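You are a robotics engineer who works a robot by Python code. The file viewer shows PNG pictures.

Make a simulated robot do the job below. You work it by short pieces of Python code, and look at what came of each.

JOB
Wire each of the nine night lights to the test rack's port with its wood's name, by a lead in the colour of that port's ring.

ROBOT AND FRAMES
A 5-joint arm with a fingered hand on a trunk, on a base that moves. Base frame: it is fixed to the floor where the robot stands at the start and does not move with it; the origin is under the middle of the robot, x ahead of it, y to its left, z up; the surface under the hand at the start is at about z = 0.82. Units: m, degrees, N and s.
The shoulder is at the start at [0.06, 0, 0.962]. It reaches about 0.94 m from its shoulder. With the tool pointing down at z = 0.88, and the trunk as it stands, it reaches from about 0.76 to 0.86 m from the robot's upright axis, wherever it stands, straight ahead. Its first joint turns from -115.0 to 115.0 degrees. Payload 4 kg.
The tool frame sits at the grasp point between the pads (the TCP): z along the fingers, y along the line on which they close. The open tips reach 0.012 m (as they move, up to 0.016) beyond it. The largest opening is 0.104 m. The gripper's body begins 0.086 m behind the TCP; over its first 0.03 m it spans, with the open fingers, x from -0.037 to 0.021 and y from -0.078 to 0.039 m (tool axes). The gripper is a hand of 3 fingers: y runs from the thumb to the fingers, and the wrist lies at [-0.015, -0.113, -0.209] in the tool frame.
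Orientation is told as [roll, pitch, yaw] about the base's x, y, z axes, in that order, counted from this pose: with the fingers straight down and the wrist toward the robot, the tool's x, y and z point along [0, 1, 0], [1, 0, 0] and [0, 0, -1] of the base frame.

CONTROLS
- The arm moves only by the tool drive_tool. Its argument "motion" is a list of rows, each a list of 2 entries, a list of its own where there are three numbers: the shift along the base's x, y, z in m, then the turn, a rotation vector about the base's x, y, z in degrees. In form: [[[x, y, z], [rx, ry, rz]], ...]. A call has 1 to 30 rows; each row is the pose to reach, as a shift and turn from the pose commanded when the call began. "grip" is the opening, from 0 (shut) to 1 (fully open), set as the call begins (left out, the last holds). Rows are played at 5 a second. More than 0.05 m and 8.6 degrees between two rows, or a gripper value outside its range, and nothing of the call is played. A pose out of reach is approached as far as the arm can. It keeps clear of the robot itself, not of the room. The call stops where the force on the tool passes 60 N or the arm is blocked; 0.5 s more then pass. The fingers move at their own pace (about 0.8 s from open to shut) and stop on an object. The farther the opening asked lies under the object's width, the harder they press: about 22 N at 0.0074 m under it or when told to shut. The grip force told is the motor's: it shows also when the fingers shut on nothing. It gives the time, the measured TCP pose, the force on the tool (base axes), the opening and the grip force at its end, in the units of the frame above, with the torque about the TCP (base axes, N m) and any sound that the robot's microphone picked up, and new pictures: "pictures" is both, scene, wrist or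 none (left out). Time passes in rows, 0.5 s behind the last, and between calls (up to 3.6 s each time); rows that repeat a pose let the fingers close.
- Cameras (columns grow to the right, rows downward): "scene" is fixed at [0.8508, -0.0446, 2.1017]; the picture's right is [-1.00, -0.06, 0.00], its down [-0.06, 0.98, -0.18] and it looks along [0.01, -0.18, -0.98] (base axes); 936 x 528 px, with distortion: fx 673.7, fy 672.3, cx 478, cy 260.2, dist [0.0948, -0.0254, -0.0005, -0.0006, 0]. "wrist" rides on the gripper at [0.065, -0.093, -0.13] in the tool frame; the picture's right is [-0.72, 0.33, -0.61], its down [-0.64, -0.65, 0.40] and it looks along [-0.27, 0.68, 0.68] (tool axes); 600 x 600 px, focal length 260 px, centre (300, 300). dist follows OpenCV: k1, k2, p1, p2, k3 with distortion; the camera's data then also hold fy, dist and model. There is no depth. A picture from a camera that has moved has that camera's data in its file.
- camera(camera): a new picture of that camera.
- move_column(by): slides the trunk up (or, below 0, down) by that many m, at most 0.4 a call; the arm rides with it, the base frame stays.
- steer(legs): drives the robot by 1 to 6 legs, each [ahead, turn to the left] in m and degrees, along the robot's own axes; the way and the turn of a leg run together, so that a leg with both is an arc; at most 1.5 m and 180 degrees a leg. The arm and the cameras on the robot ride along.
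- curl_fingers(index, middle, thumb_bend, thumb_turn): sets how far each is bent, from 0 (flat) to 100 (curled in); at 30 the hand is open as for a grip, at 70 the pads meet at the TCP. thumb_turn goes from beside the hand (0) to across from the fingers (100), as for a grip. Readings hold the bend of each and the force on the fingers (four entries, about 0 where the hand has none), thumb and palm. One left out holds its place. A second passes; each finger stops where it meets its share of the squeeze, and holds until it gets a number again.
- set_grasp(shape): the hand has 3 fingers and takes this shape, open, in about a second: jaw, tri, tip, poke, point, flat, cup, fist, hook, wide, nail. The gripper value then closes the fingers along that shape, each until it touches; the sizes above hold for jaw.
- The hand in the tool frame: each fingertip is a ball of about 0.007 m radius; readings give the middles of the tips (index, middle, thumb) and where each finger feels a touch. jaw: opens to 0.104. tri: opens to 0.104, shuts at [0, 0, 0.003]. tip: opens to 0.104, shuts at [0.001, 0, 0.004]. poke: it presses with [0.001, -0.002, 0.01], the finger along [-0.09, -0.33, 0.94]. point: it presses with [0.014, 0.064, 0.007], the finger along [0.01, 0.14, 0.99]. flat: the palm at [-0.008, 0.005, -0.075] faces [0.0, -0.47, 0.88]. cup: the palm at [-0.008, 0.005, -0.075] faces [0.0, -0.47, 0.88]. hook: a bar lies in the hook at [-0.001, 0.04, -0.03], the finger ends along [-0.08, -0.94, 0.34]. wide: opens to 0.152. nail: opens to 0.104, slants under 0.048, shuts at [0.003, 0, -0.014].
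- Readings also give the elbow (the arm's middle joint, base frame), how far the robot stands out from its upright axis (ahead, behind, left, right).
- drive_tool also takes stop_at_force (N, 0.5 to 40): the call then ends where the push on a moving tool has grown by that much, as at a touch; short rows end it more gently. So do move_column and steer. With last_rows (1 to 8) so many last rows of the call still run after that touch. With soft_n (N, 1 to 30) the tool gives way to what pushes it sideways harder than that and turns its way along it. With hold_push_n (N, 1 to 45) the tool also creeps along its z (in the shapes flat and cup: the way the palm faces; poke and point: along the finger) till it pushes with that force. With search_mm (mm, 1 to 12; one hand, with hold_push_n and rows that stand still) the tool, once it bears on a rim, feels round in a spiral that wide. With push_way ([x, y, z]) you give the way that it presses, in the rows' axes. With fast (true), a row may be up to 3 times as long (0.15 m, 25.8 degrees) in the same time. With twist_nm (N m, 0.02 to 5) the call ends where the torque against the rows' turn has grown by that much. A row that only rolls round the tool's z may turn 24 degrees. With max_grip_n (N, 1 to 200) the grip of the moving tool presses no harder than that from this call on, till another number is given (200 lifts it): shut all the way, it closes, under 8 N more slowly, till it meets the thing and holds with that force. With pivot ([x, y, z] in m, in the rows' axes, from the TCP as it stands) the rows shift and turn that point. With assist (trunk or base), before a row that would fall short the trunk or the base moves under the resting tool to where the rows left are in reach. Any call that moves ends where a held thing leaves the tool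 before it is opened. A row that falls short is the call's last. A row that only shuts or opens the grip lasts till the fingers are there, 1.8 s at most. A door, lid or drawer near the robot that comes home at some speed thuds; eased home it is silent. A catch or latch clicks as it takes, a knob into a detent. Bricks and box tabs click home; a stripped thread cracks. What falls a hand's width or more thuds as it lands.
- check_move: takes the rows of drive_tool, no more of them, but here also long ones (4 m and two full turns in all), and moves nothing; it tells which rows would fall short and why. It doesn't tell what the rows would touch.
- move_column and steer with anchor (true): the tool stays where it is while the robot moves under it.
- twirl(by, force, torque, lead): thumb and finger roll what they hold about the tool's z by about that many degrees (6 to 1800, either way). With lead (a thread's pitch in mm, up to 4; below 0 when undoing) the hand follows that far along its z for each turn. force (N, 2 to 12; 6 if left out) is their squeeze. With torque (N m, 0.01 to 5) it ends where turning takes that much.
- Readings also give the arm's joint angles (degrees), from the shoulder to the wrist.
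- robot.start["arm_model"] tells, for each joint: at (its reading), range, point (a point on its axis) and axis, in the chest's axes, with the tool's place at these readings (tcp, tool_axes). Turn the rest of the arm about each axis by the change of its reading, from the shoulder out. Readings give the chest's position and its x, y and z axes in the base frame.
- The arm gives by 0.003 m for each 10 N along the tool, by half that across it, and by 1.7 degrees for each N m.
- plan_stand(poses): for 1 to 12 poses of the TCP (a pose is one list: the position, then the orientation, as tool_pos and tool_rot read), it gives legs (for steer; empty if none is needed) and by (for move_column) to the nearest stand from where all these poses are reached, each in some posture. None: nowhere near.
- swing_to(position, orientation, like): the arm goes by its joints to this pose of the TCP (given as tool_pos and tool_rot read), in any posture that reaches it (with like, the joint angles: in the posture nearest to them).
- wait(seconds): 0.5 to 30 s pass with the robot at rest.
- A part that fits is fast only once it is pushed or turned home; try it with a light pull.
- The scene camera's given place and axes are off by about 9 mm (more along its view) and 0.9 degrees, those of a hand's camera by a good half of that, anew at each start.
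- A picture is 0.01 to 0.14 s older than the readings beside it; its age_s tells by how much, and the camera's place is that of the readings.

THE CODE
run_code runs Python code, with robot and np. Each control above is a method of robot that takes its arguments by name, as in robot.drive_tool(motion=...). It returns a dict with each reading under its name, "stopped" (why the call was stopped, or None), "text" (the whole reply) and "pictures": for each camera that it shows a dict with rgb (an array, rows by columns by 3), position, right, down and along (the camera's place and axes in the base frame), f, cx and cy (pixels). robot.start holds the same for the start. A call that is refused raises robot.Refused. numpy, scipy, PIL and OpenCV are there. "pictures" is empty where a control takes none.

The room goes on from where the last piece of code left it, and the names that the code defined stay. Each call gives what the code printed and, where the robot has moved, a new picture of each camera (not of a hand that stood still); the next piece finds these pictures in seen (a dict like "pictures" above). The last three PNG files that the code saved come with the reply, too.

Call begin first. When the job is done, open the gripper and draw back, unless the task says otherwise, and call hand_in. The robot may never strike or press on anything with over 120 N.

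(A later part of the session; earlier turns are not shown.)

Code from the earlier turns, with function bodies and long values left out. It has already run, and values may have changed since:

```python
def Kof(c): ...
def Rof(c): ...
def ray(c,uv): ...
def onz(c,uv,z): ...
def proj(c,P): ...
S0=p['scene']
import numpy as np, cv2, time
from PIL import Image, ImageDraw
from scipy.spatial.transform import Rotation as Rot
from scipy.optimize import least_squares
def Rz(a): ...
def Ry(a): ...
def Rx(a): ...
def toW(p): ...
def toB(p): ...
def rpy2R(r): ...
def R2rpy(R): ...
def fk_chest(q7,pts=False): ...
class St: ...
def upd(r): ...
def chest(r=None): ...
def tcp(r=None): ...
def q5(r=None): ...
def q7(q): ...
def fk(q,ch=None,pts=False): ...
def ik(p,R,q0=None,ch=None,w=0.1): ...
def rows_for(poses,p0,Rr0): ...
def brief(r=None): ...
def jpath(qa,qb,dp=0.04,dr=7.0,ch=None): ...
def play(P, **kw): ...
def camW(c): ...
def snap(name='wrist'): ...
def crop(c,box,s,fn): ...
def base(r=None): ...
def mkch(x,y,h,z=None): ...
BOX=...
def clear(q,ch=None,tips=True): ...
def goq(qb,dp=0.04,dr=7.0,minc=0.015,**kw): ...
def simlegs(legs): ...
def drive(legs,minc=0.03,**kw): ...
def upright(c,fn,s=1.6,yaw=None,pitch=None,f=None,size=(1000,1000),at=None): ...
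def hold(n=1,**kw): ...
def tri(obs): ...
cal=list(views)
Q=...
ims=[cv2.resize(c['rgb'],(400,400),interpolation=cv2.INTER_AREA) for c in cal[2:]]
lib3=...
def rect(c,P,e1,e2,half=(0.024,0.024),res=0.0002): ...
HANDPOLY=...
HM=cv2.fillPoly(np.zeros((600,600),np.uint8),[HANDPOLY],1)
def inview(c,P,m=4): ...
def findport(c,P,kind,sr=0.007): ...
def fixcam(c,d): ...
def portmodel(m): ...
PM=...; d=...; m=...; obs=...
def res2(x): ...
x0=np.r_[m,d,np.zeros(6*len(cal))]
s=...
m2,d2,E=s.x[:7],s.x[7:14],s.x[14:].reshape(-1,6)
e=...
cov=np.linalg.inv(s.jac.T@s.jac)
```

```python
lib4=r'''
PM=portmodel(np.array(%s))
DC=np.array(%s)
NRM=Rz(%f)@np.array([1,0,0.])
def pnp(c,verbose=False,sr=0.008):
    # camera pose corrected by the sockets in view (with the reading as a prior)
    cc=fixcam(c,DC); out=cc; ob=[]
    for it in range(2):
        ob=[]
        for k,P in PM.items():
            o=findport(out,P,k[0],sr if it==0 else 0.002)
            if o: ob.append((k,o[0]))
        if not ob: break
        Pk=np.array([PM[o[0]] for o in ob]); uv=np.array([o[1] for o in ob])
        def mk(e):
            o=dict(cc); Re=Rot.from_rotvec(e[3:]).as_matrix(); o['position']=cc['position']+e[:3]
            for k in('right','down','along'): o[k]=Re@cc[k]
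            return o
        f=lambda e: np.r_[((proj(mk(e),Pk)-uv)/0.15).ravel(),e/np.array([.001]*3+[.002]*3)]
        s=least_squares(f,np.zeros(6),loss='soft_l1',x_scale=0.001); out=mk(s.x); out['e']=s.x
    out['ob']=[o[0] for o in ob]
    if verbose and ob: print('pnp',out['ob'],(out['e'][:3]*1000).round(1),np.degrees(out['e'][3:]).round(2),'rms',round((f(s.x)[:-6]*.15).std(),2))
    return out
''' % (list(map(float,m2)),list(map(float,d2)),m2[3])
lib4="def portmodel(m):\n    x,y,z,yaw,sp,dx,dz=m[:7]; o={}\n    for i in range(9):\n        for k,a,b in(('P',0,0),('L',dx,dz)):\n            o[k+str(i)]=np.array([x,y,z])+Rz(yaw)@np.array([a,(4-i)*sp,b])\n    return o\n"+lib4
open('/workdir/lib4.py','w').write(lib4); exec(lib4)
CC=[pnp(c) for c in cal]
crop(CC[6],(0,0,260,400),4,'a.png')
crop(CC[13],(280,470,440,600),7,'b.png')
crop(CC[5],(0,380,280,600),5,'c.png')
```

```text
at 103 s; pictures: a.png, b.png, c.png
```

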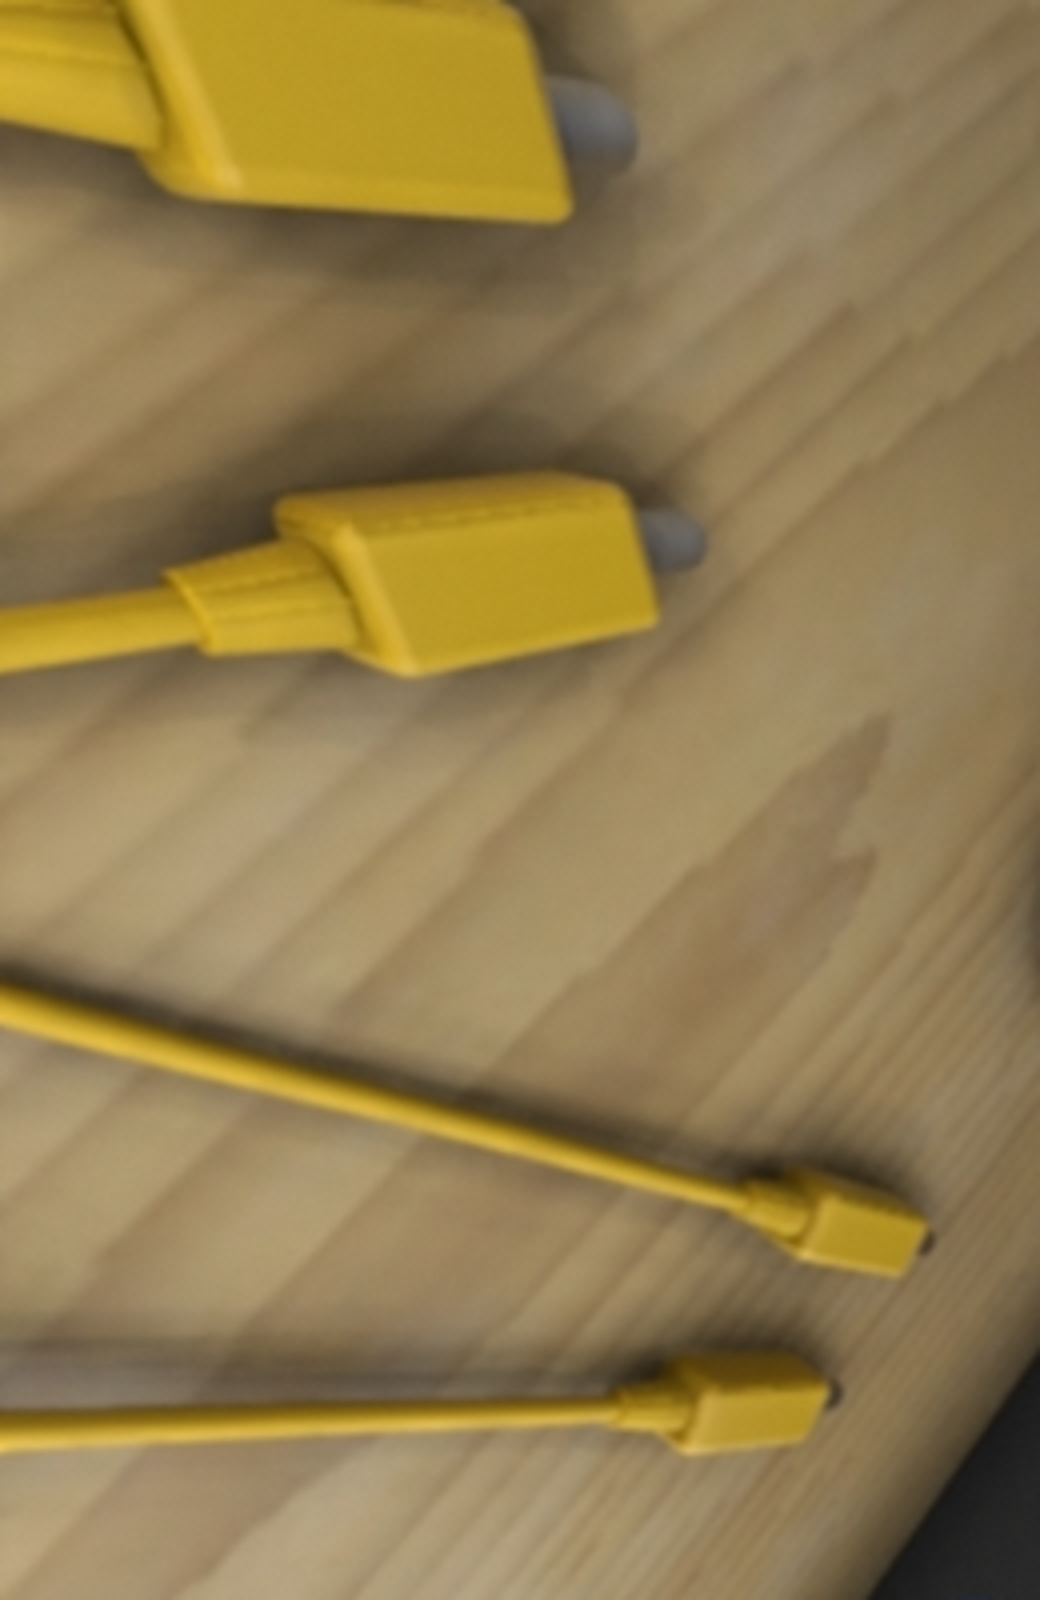

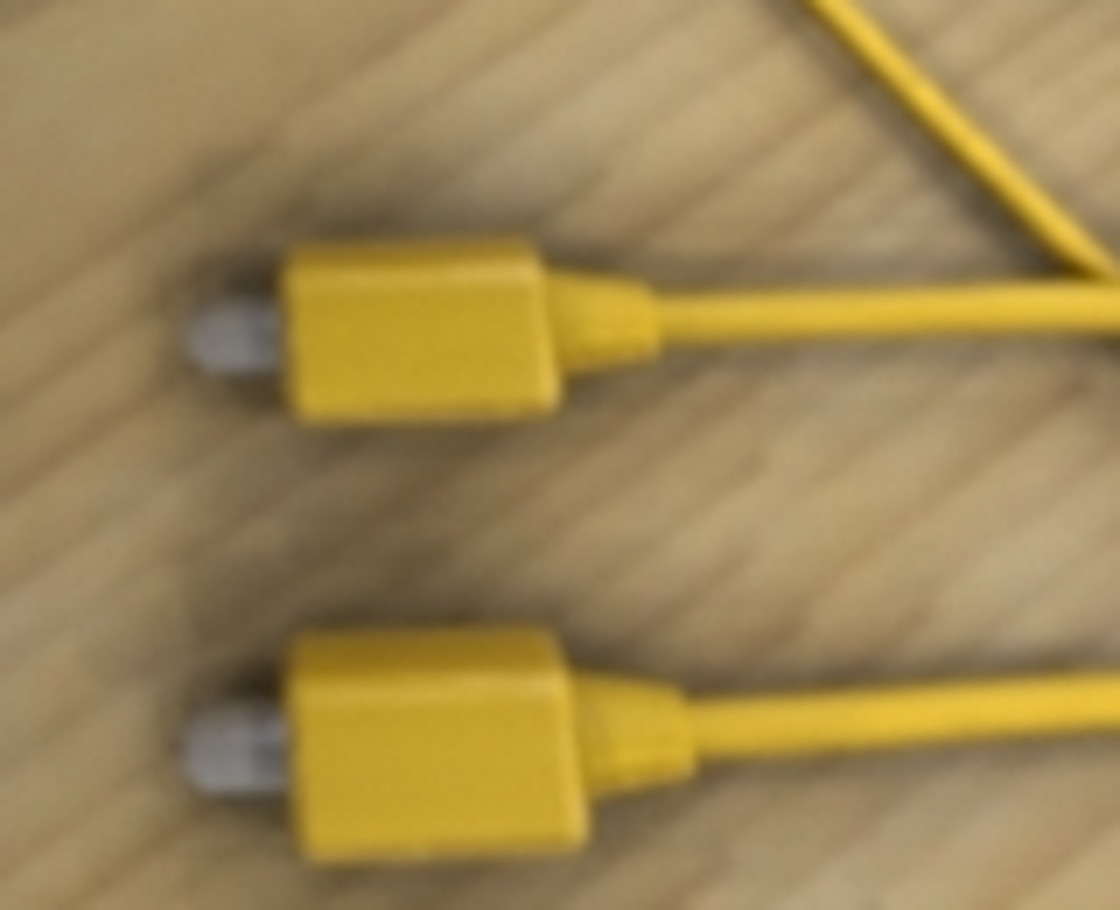

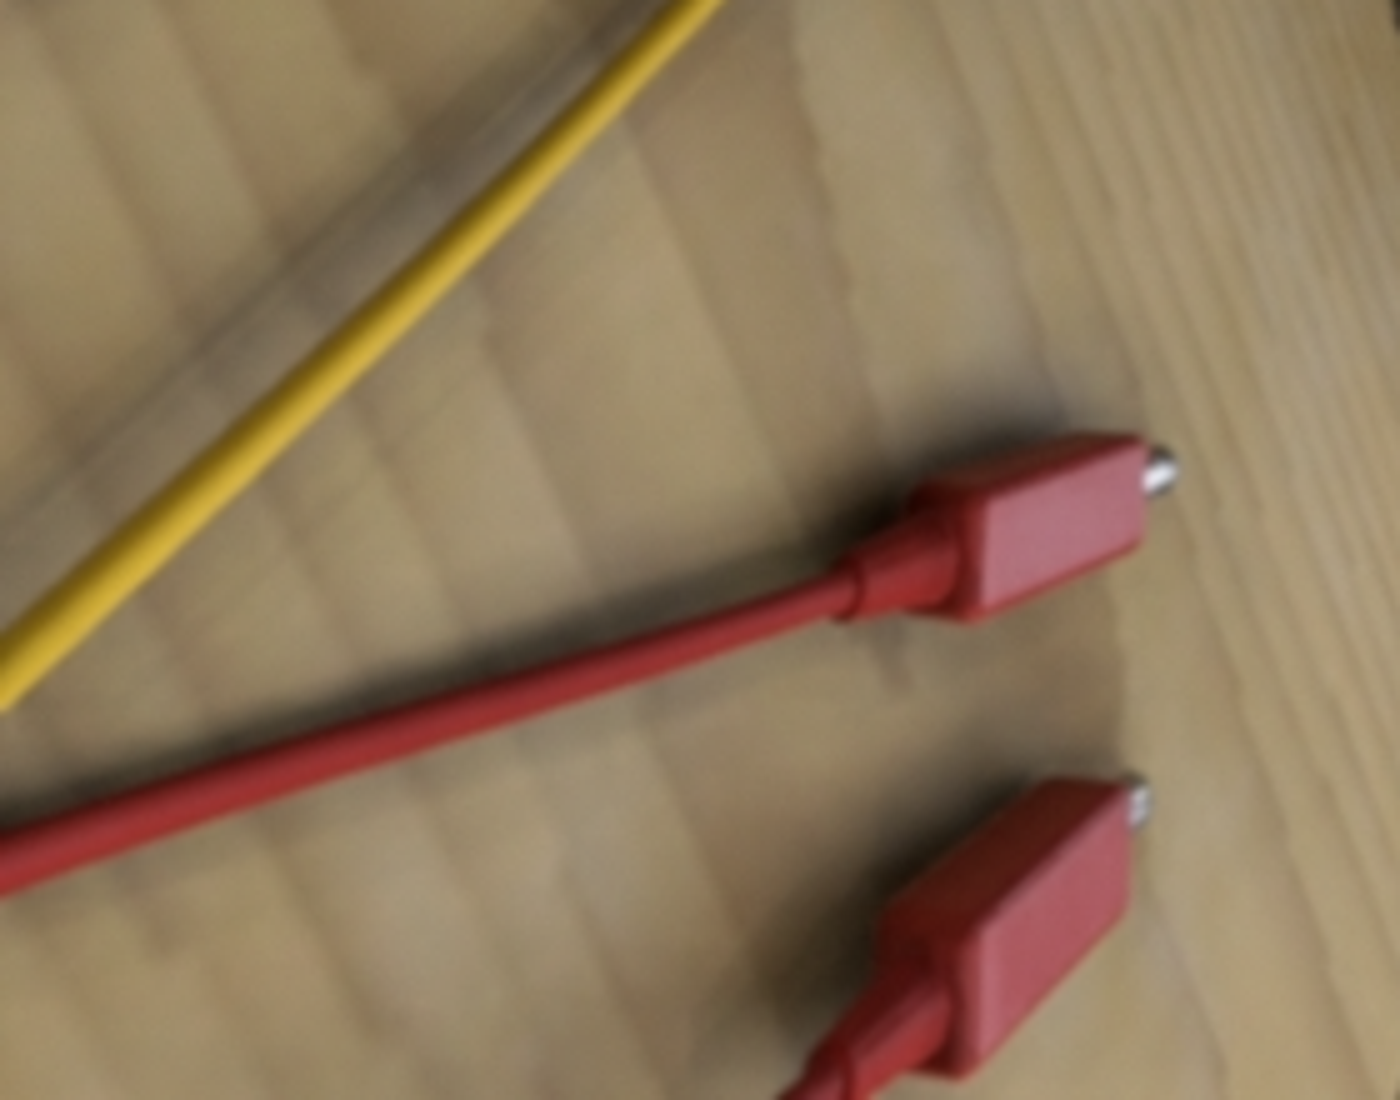

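```python
lib5=r'''
from scipy.spatial import ConvexHull
DIM=dict(L=0.022,W=0.012,H=0.012,B=0.009,rb=0.00275,S=0.009,r1=0.0045,r2=0.003,rc=0.0018)
def pj(c,P):
    if 'dist' in c: return proj(c,P)
    Qc=(np.array(P,float).reshape(-1,3)-c['position'])@Rof(c).T
    return np.c_[c['f']*Qc[:,0]/Qc[:,2]+c['cx'],c['f']*Qc[:,1]/Qc[:,2]+c['cy']]
_a=np.linspace(0,2*np.pi,12,endpoint=False)
def ring(x,r): return np.c_[np.full(12,x),r*np.cos(_a),r*np.sin(_a)]
def parts(D=None,cord=0.008):
    D=D or DIM; h=np.array([D['L'],D['W'],D['H']])/2; b=0.0008
    S=np.array([[i,j,k] for i in(-1,1) for j in(-1,1) for k in(-1,1)])
    box=np.vstack([S*(h-b*(1-np.eye(3)[i])) for i in range(3)])
    x=-h[0]
    cone=np.vstack([ring(x,D['r1']),ring(x-D['S'],D['r2'])]); cd=np.vstack([ring(x-D['S'],D['rc']),ring(x-D['S']-cord,D['rc'])])
    t=h[0]+D['B']; r=D['rb']
    bar=np.vstack([ring(h[0],r),ring(t-r,r),ring(t-r*.5,r*.866),ring(t-r*.134,r*.5),[[t,0,0]]])
    return box,cone,cd,bar
def hull(uv): return uv[ConvexHull(uv).vertices]
def sdf(poly,X):
    e=np.roll(poly,-1,0)-poly; n=np.c_[e[:,1],-e[:,0]]; n/=np.linalg.norm(n,axis=1)[:,None]+1e-12
    return (X@n.T-(n*poly).sum(1)).max(1)
def score(rgb,col):
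    f=rgb.astype(np.float32); R,G,B=f[...,0],f[...,1],f[...,2]; s=R+G+B+20
    if col=='r': v=(R-G)/s; lo,hi=0.10,0.26
    elif col=='b': v=(B-R)/s; lo,hi=-0.08,0.22
    else: v=(G-B)/s; lo,hi=0.17,0.29
    return np.clip((v-lo)/(hi-lo),0,1)
def silres(c,S,X,P,R,D=None,sig=0.6,cord=0.008):
    d=np.min([sdf(hull(pj(c,P+p@R.T)),X) for p in parts(D,cord)[:3]],0)
    return 1/(1+np.exp(np.clip(d/sig,-30,30)))-S
def roi(c,P,R,col,m=5,ignore=None):
    pp=parts(cord=0.003); uv=pj(c,P+np.vstack(pp[:3])@R.T); H,W=c['rgb'].shape[:2]
    x0,y0=np.floor(uv.min(0)-m).astype(int); x1,y1=np.ceil(uv.max(0)+m).astype(int)
    yy,xx=np.mgrid[max(y0,0):min(y1,H),max(x0,0):min(x1,W)]; X=np.c_[xx.ravel(),yy.ravel()]
    if len(X)==0: return X,np.zeros(0)
    d=np.min([sdf(hull(pj(c,P+p@R.T)),X) for p in pp[:2]],0); k=d<m
    if ignore is not None: k&=~ignore[X[:,1],X[:,0]].astype(bool)
    X=X[k]; return X,score(c['rgb'][X[:,1],X[:,0]],col)
def overlay(c,poses,fn=None,half=35,s=8,marks=(),ctr=None):
    u,v=pj(c,poses[0][0] if ctr is None else ctr)[0]; x0,y0=int(u-half),int(v-half)
    im=Image.fromarray(c['rgb']).crop((x0,y0,x0+2*half,y0+2*half)).resize((2*half*s,)*2,Image.BICUBIC); dr=ImageDraw.Draw(im)
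    T=lambda uv:[tuple(x) for x in (uv-[x0,y0]+0.5)*s]
    for P,R in poses:
        for i in(0,1,3):
            h=hull(pj(c,P+parts()[i]@R.T)); dr.line(T(np.vstack([h,h[:1]])),fill=(0,255,0),width=1)
    for M in marks:
        (a,b),=T(pj(c,M)); dr.line([(a-6,b),(a+6,b)],fill=(255,0,255)); dr.line([(a,b-6),(a,b+6)],fill=(255,0,255))
    if fn: im.save(fn)
    return im
def hcat(ims,fn):
    h=max(i.height for i in ims); o=Image.new('RGB',(sum(i.width for i in ims),h)); x=0
    for i in ims: o.paste(i,(x,0)); x+=i.width
    o.save(fn)
'''
open('/workdir/lib5.py','w').write(lib5); exec(lib5)
c=CC[13]
g=[('y',(280+420/7,470+330/7),(280+900/7,470+310/7)),('y',(280+440/7,470+745/7),(280+900/7,470+715/7)),('r',(191,412),(180,437)),('r',(225,423),(215,452)),('b',(58,456),(47,485)),('b',(99,459),(87,490))]
init=[]
for col,a,b in g:
    A,B=onz(c,[a,b],0.826); init.append([A[0],A[1],np.degrees(np.arctan2(*(A-B)[1::-1]))])
x=np.r_[0.826,0.022,0.012,0.012,0.009,np.ravel(init)]; print(x)
for it in range(3):
    data=[]
    for i,(col,_,_) in enumerate(g):
        px,py,h=x[5+3*i:8+3*i]; P=np.array([px,py,x[0]])
        for cc in CC[3:]:
            if inview(cc,P,25) and np.linalg.norm(P-cc['position'])<0.27 and all(inview(cc,P+o) for o in ([.02,0,0],[-.02,0,0],[0,.02,0],[0,-.02,0])):
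                data.append((i,cc)+roi(cc,P,Rz(h),col))
    def f(x):
        D=dict(DIM,L=x[1],W=x[2],H=x[3],S=x[4])
        return np.concatenate([silres(cc,S,X,np.r_[x[5+3*i:7+3*i],x[0]],Rz(x[7+3*i]),D) for i,cc,X,S in data])
    s=least_squares(f,x,x_scale=np.r_[[.001]*5,[.001,.001,2]*6],diff_step=None,max_nfev=15); x=s.x; print(len(data),x,s.fun.std())
DIM.update(L=x[1],W=x[2],H=x[3],S=x[4])
hcat([overlay(CC[13],[(np.r_[x[5+3*i:7+3*i],x[0]],Rz(x[7+3*i]))],half=36,s=7) for i in (0,2,4)],'a.png')
```

```text
[  0.826    0.022    0.012    0.012    0.009    0.6398   0.8158  63.3117   0.614    0.8306  64.5457   0.7565   0.8863 -45.4573   0.7347   0.8643 -43.3784
   0.7785   0.9907 -29.9318   0.7599   0.9614 -34.9019]
11 [       0.827         0.025         0.0101        0.0129        0.0096        0.6411        0.816        63.6282   -11183.9803    19180.2732 26046354.0881
        0.757         0.8852      -44.6764        0.734         0.864       -44.4756        0.7771        0.989       -29.0785        0.7611        0.9625
      -27.7181] 0.20995807838308786
10 [ 8.2694e-01  2.4818e-02  1.0270e-02  1.2550e-02  9.5096e-03  6.4106e-01  8.1589e-01  6.3411e+01 -6.3578e+06 -1.9416e+06  1.1033e+09  7.5702e-01  8.8526e-01
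 -4.4592e+01  7.3409e-01  8.6402e-01 -4.4502e+01  7.7715e-01  9.8904e-01 -2.9068e+01  7.6110e-01  9.6248e-01 -2.7718e+01] 0.2035743075664573
10 [ 8.2695e-01  2.4816e-02  1.0270e-02  1.2548e-02  9.5043e-03  6.4106e-01  8.1589e-01  6.3409e+01 -1.1439e+07  1.4805e+07 -6.3597e+09  7.5702e-01  8.8525e-01
 -4.4593e+01  7.3408e-01  8.6402e-01 -4.4502e+01  7.7715e-01  9.8904e-01 -2.9068e+01  7.6110e-01  9.6248e-01 -2.7718e+01] 0.20378060680219642
at 103 s; pictures: a.png
```

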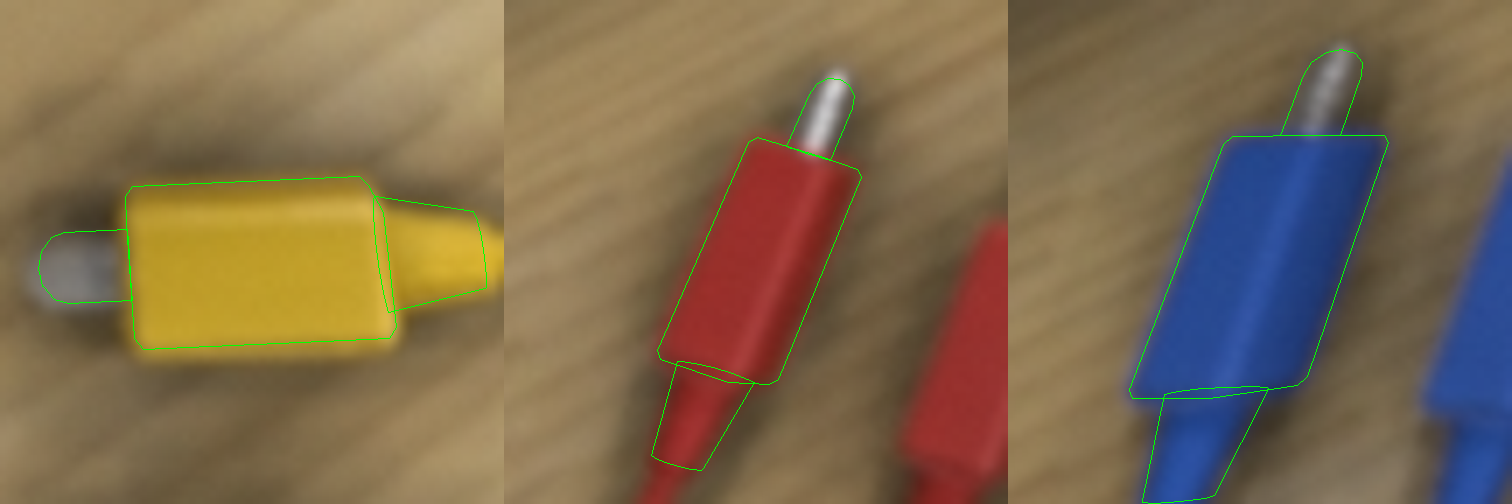

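```python
rowsA=[];rowsB=[]
for i,cc,X,S in data:
    P=np.r_[x[5+3*i:7+3*i],x[0]]
    rowsA.append(overlay(cc,[(P,Rz(x[7+3*i]))],half=32,s=5))
    c2=dict(cc); c2['rgb']=np.repeat((score(cc['rgb'],g[i][0])*255).astype(np.uint8)[...,None],3,2)
    rowsB.append(overlay(c2,[(P,Rz(x[7+3*i]))],half=32,s=5))
A=[np.array(a) for a in rowsA];B=[np.array(b) for b in rowsB]
Image.fromarray(np.vstack([np.hstack(A[:5]),np.hstack(B[:5]),np.hstack(A[5:10]),np.hstack(B[5:10])])).save('a.png')
c=CC[13]['rgb']; print(c[517,340],c[507,340],c[500,340],c[540,340],c[412,191],c[412,170],c[456,58],c[456,80])
```

```text
[190 156  39] [166 133  38] [115 100  74] [112  92  62] [153  49  45] [143 121  85] [ 43  77 152] [102  88  65]
at 103 s; pictures: a.png
```

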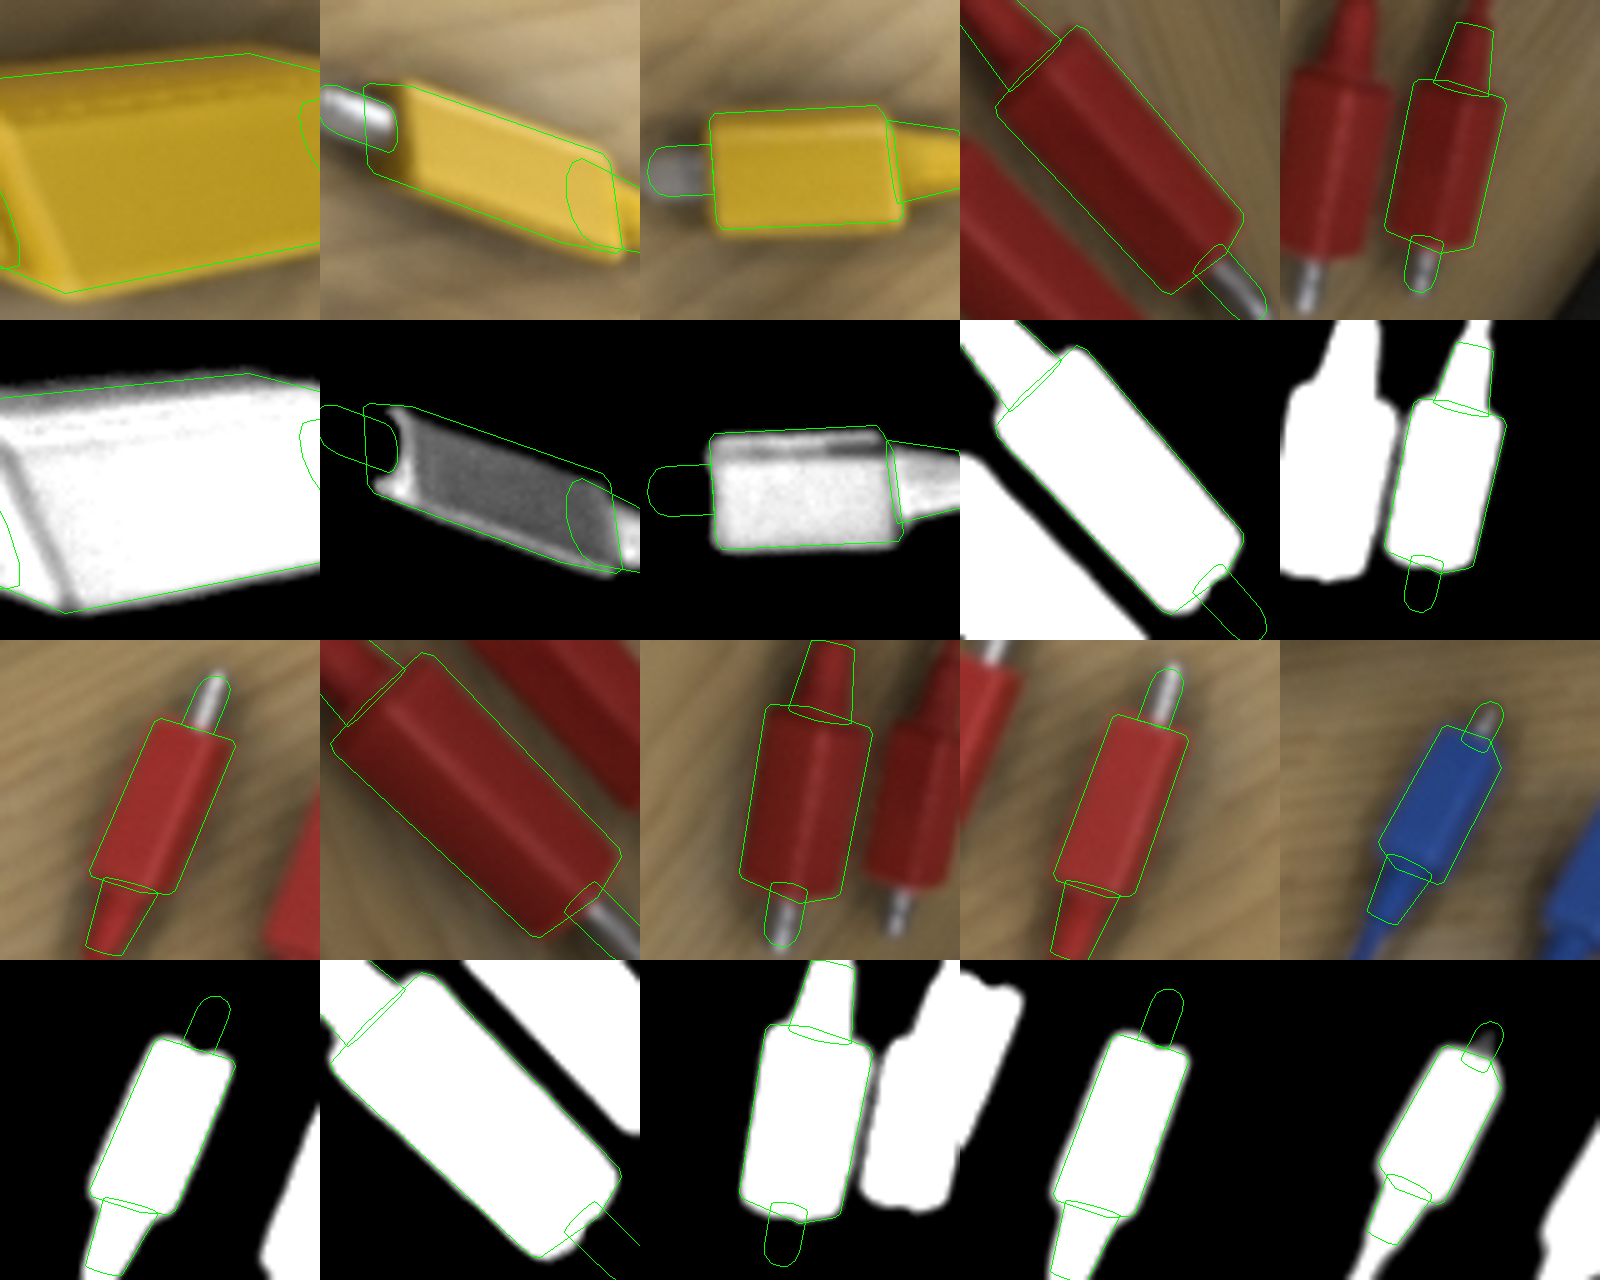

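```python
lib6=r'''
def score(rgb,col):
    f=rgb.astype(np.float32); R,G,B=f[...,0],f[...,1],f[...,2]; s=R+G+B+20
    if col=='r': v=(R-G)/s; lo,hi=0.11,0.33
    elif col=='b': v=(B-R)/s; lo,hi=-0.06,0.26
    else: v=(G-B)/s; lo,hi=0.145,0.225
    return np.clip((v-lo)/(hi-lo),0,1)
DIM.update(r1=0.004,r2=0.0028,B=0.010)
'''
exec(lib6)
x[8:11]=[0.614,0.8306,64]
data=[]
for i,(col,_,_) in enumerate(g):
    px,py,h=x[5+3*i:8+3*i]; P=np.array([px,py,x[0]])
    for cc in CC[3:]:
        if inview(cc,P,15) and np.linalg.norm(P-cc['position'])<0.29 and all(inview(cc,P+Rz(h)@o) for o in ([.02,0,0],[-.025,0,0],[0,.01,0],[0,-.01,0])):
            data.append((i,cc)+roi(cc,P,Rz(h),col,m=3))
xs=np.r_[[.001]*5,[.001,.001,2]*6]; xi=x.copy()
def f(x):
    D=dict(DIM,L=x[1],W=x[2],H=x[3],S=x[4])
    return np.concatenate([silres(cc,S,X,np.r_[x[5+3*i:7+3*i],x[0]],Rz(x[7+3*i]),D) for i,cc,X,S in data]+[(x-xi)/xs*0.05])
s=least_squares(f,x,x_scale=xs,max_nfev=15); x=s.x; print([dd[0] for dd in data],x,s.fun.std())
ims=[]
for ci,k in((12,'L5'),(4,'L5'),(6,'L7')):
    im,_,_=rect(CC[ci],PM[k]+[0,0,-0.01],(0,-1,0),(0,0,-1),(0.035,0.04),0.00014); im=Image.fromarray(im); dr=ImageDraw.Draw(im)
    for j in range(-6,7):
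        y=(0.03+j*0.005)/0.00014; dr.line([(0,y),(25,y)],fill=(0,255,0)); dr.text((28,y-5),str(-j*5),fill=(0,255,0))
    ims.append(im)
hcat(ims,'a.png')
hcat([overlay(CC[ci],[],half=36,s=7,ctr=PM[k]+[-.01,0,-.015],marks=[PM[k],PM[k]+[-.011,0,-.02],PM[k]+[-.0325,0,-.02]]) for ci,k in((12,'L5'),(4,'L5'),(13,'L4'))],'b.png')
```

```text
[0, 0, 0, 2, 2, 2, 2, 3, 3, 3, 3, 4, 5, 5] [  0.8271   0.0252   0.0113   0.0112   0.0106   0.641    0.8159  63.6364   0.614    0.8306  64.       0.7569   0.8853 -44.6301   0.7339   0.864  -44.9366
   0.7771   0.9891 -28.5538   0.7597   0.9603 -32.1535] 0.14506698055119013
at 103 s; pictures: a.png, b.png
```

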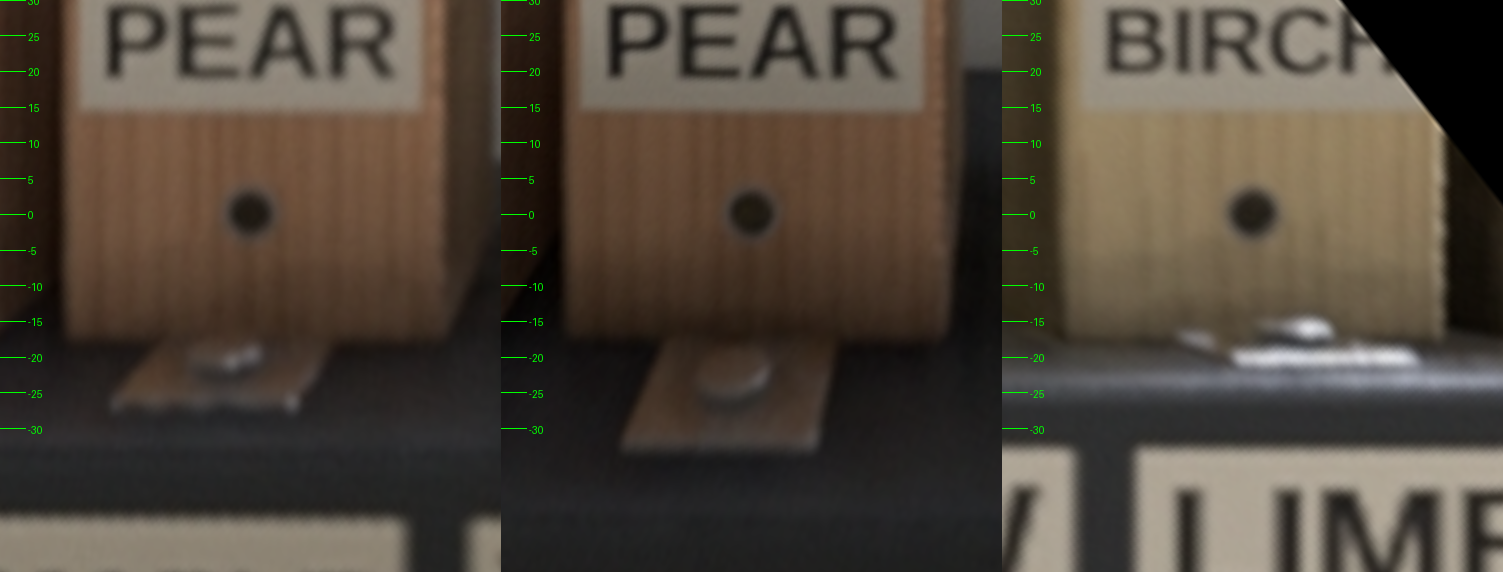

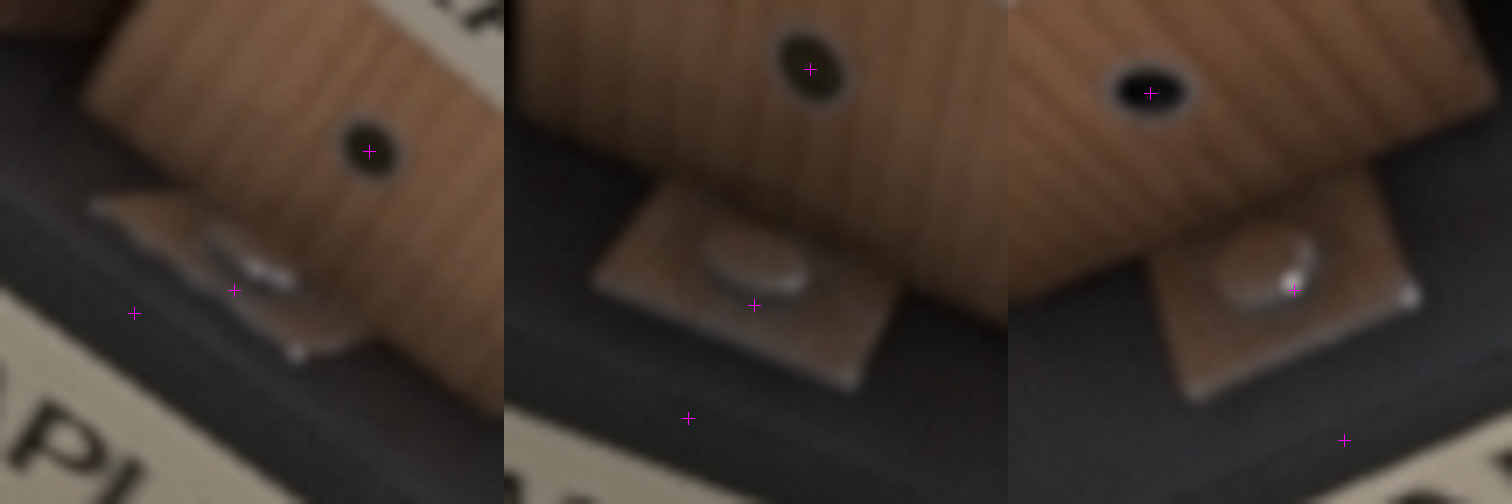

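```python
DIM.update(L=0.025,W=0.0113,H=0.0113,S=0.0105); ZP=0.8271
SW=camW(S0)
cor=[(PM['L0'],(291,891)),(PM['L6'],(1117,444)),(PM['L7'],(1243,375)),(PM['L8'],(1369,305))]+[(PM['P%d'%i],u) for i,u in enumerate([(408,965),(540,888),(672,816),(802,746),(930,677),(1054,607),(1176,539),(1297,470),(1416,404)])]
cor+=[(np.r_[x[5+3*i:7+3*i],ZP],u) for i,u in((0,(1216,981)),(2,(961,842)),(3,(1027,860)),(4,(737,920)),(5,(813,918)))]
Pw=np.array([a for a,b in cor]); uv=np.array([b for a,b in cor])/4+[60,120]-0.375
f=lambda d: np.r_[((proj(fixcam(SW,d),Pw)-uv)/0.3).ravel(),d/np.array([.009,.009,.015,.015,.015,.015])]
s=least_squares(f,np.zeros(6),x_scale=0.01); DS=s.x; print(DS,(s.fun[:-6]*.3).reshape(-1,2).round(1).T)
lib7=lib6+r'''
DIM.update(L=0.025,W=0.0113,H=0.0113,S=0.0105); ZP=0.8271
DS=np.array(%s)
def scene(): return fixcam(snap('scene'),DS)
def top(c,fn=None,X=(0.39,0.95),Y=(0.25,1.22),res=0.0007,z=None,grid=True,marks=()):
    ctr=np.array([(X[0]+X[1])/2,(Y[0]+Y[1])/2,ZP if z is None else z])
    im,G,_=rect(c,ctr,(0,-1,0),(-1,0,0),((Y[1]-Y[0])/2,(X[1]-X[0])/2),res); im=Image.fromarray(im); dr=ImageDraw.Draw(im)
    stp=0.05 if X[1]-X[0]>0.25 else 0.02
    if grid:
        for y in np.arange(np.ceil(Y[0]/stp)*stp,Y[1],stp):
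            u=(Y[1]-y)/res; dr.text((u-10,2),'%%.2f'%%y,fill=(255,255,255)); dr.text((u-10,im.height-12),'%%.2f'%%y,fill=(255,255,255))
            for xx in np.arange(np.ceil(X[0]/stp)*stp,X[1],stp):
                v=(X[1]-xx)/res; dr.line([(u-2,v),(u+2,v)],fill=(0,0,0)); dr.line([(u,v-2),(u,v+2)],fill=(0,0,0))
        for xx in np.arange(np.ceil(X[0]/stp)*stp,X[1],stp): dr.text((2,(X[1]-xx)/res-5),'%%.2f'%%xx,fill=(255,255,255))
    for (px,py,h),t in marks:
        u,v=(Y[1]-py)/res,(X[1]-px)/res; dr.line([(u,v),(u-0.03/res*np.sin(np.radians(h)),v-0.03/res*np.cos(np.radians(h)))],fill=(0,255,0)); dr.text((u+8,v+4),t,fill=(0,0,0))
    if fn: im.save(fn)
    return im
def fitflat(cs,col,g,ign=None,its=3,z=None):
    # plug lying flat: x,y,heading
    if isinstance(cs,dict): cs=[cs]
    x=np.array(g,float); z=ZP if z is None else z
    for it in range(its):
        sg=[1.5,0.9,0.6][min(it+3-its,2)]; m=[7,4,3][min(it+3-its,2)]; x0=x.copy()
        D=[(c,)+roi(c,np.r_[x[:2],z],Rz(x[2]),col,m=m if 'dist' not in c else min(m,4),ignore=ign) for c in cs]
        f=lambda x: np.concatenate([silres(c,S,X,np.r_[x[:2],z],Rz(x[2]),sig=sg) for c,X,S in D]+[(x-x0)/[.001,.001,3]*0.05])
        s=least_squares(f,x,x_scale=[.001,.001,3],diff_step=[1e-4,1e-4,1e-3] if abs(x[2])>1 else None,max_nfev=20); x=s.x
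    return x,float(s.fun.std())
def findplugs(c,X=(0.41,0.95),Y=(0.0,1.2),thr=0.62):
    res=0.001; ctr=np.array([(X[0]+X[1])/2,(Y[0]+Y[1])/2,ZP]); im,G,_=rect(c,ctr,(1,0,0),(0,1,0),((X[1]-X[0])/2,(Y[1]-Y[0])/2),res)
    n=28; yy,xx=np.mgrid[-n:n+1,-n:n+1]; out=[]; hs=np.arange(-180,180,10)
    rack=(G[...,0]>0.818)&(G[...,1]>0.56)
    for col in 'ryb':
        S=score(im,col); S[rack]=0; Ms=[]
        for h in hs:
            a=xx*np.cos(np.radians(h))+yy*np.sin(np.radians(h)); b=-xx*np.sin(np.radians(h))+yy*np.cos(np.radians(h))
            body=(abs(a)<12)&(abs(b)<5.5); cone=(a<-12)&(a>-27)&(abs(b)<2.6); rim=(abs(b)<10)&(a<20)&(a>-12)&~((abs(a)<14)&(abs(b)<7.5))
            T=body/body.sum()*0.8+cone/cone.sum()*0.2-rim/rim.sum()*0.6
            Ms.append(cv2.filter2D(S,-1,T.astype(np.float32),borderType=cv2.BORDER_CONSTANT))
        Ms=np.array(Ms); M=Ms.max(0); A=Ms.argmax(0)
        while M.max()>thr:
            i,j=np.unravel_index(M.argmax(),M.shape); v=M[i,j]; cv2.circle(M,(int(j),int(i)),11,0,-1)
            g,e=fitflat(c,col,[G[i,j,0],G[i,j,1],hs[A[i,j]]+0.01],its=2); out.append((col,g,round(float(v),2)))
    return out
def survey(fn='a.png',Y=(0.25,1.22),c=None,res=0.0008):
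    c=c or scene(); L=findplugs(c,Y=(Y[0],min(Y[1],1.2)))
    for i,(col,g,v) in enumerate(L): print(i,col,'%%.4f %%.4f %%.0f'%%tuple(g),v,end=' | ')
    print(); top(c,fn,Y=Y,res=res,marks=[(g,str(i)) for i,(col,g,v) in enumerate(L)]); return L
''' % list(map(float,DS))
open('/workdir/lib7.py','w').write(lib7); exec(lib7)
L=survey(c=fixcam(SW,DS),Y=(0.15,1.22),res=0.0007)
```

```text
[ 0.002  -0.0095  0.0052 -0.0032  0.0226  0.0055] [[ 0.6 -0.5 -0.1 -0.1 -0.7  0.1  0.2  0.1 -0.2  0.   0.2  0.1  0.1  0.2  0.2 -0.   0.  -0.2]
 [-0.1  0.3 -0.   0.2 -0.6  0.1 -0.1 -0.4 -0.7 -0.4 -0.4  0.1  0.1 -0.4  0.2  0.3  0.7  1.1]]
0 r 0.7336 0.8648 -45 0.91 | 1 r 0.7569 0.8859 -44 0.91 | 2 r 0.6935 0.6705 -33 0.87 | 3 r 0.7283 0.8699 137 0.8 | 4 r 0.8991 0.4862 35 0.77 | 5 r 0.7519 0.8907 137 0.77 | 6 r 0.9150 0.4590 34 0.77 | 7 r 0.6859 0.6752 150 0.76 | 8 r 0.6750 0.6441 -31 0.72 | 9 r 0.8929 0.4818 -143 0.7 | 10 r 0.9086 0.4546 -143 0.68 | 11 r 0.6674 0.6485 151 0.63 | 12 r 0.7569 0.8860 -44 0.62 | 13 y 0.6394 0.8152 64 0.9 | 14 y 0.7402 0.7594 21 0.9 | 15 y 0.7345 0.7913 17 0.89 | 16 y 0.6145 0.8305 63 0.89 | 17 y 0.7271 0.7888 -159 0.81 | 18 y 0.6362 0.8086 -115 0.81 | 19 y 0.7325 0.7561 -158 0.79 | 20 y 0.6110 0.8234 -117 0.78 | 21 y 0.6394 0.8152 64 0.63 | 22 b 0.7765 0.9897 -28 0.94 | 23 b 0.5305 0.9535 -153 0.93 | 24 b 0.7592 0.9608 -32 0.92 | 25 b 0.5453 0.9250 -155 0.9 | 26 b 0.6646 0.5212 59 0.87 | 27 b 0.6374 0.5378 59 0.85 | 28 b 0.7697 0.9933 151 0.79 | 29 b 0.7538 0.9642 148 0.79 | 30 b 0.5366 0.9568 26 0.78 | 31 b 0.5517 0.9279 24 0.77 | 32 b 0.6338 0.5316 -121 0.74 | 33 b 0.6609 0.5147 -119 0.74 | 34 b 0.5453 0.9250 -156 0.63 | 35 b 0.5305 0.9535 -153 0.63 | 36 b 0.7765 0.9897 -28 0.63 | 37 b 0.7592 0.9608 -32 0.63 |
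at 103 s; pictures: a.png
```

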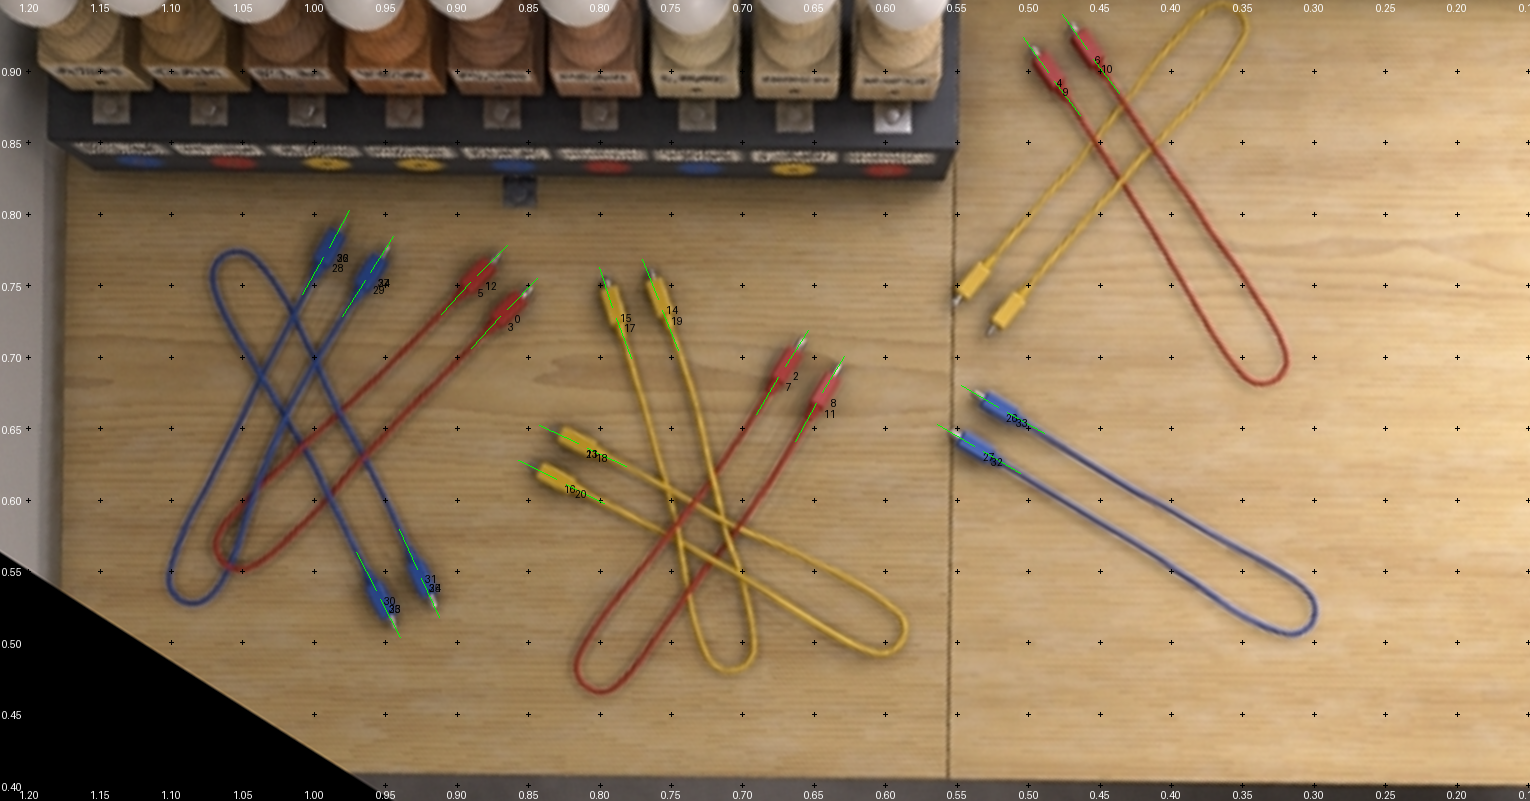

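```python
lib7=lib7.replace("cv2.circle(M,(int(j),int(i)),11,0,-1)","cv2.circle(M,(int(j),int(i)),12,0,-1)").replace("out.append((col,g,round(float(v),2)))","\n            if all(np.linalg.norm(g[:2]-o[1][:2])>0.012 for o in out): out.append((col,g,round(float(v),2)))")
lib7+="\nBOX['rack']=([0.822,0.555,0.8],[1.0,1.16,0.907]); BOX['lights']=([0.857,0.57,0.8],[1.0,1.145,1.08]); BOX['side']=([-3,1.175,0],[3,2,3]); BOX['bench']=([0.405,-2,0],[1.02,1.3,0.821]); BOX['back']=([0.96,-3,0],[2,3,3])\n"
open('/workdir/lib7.py','w').write(lib7); exec(lib7)
hcat([top(CC[8],X=(0.55,0.78),Y=(0.92,1.10),res=0.0003),top(CC[13],X=(0.52,0.66),Y=(0.66,0.80),res=0.0002)],'a.png')
hcat([top(CC[3],X=(0.78,0.95),Y=(0.34,0.52),res=0.0003),top(fixcam(SW,DS),X=(0.78,0.95),Y=(0.34,0.52),res=0.0003)],'b.png')
```

```text
at 103 s; pictures: a.png, b.png
```

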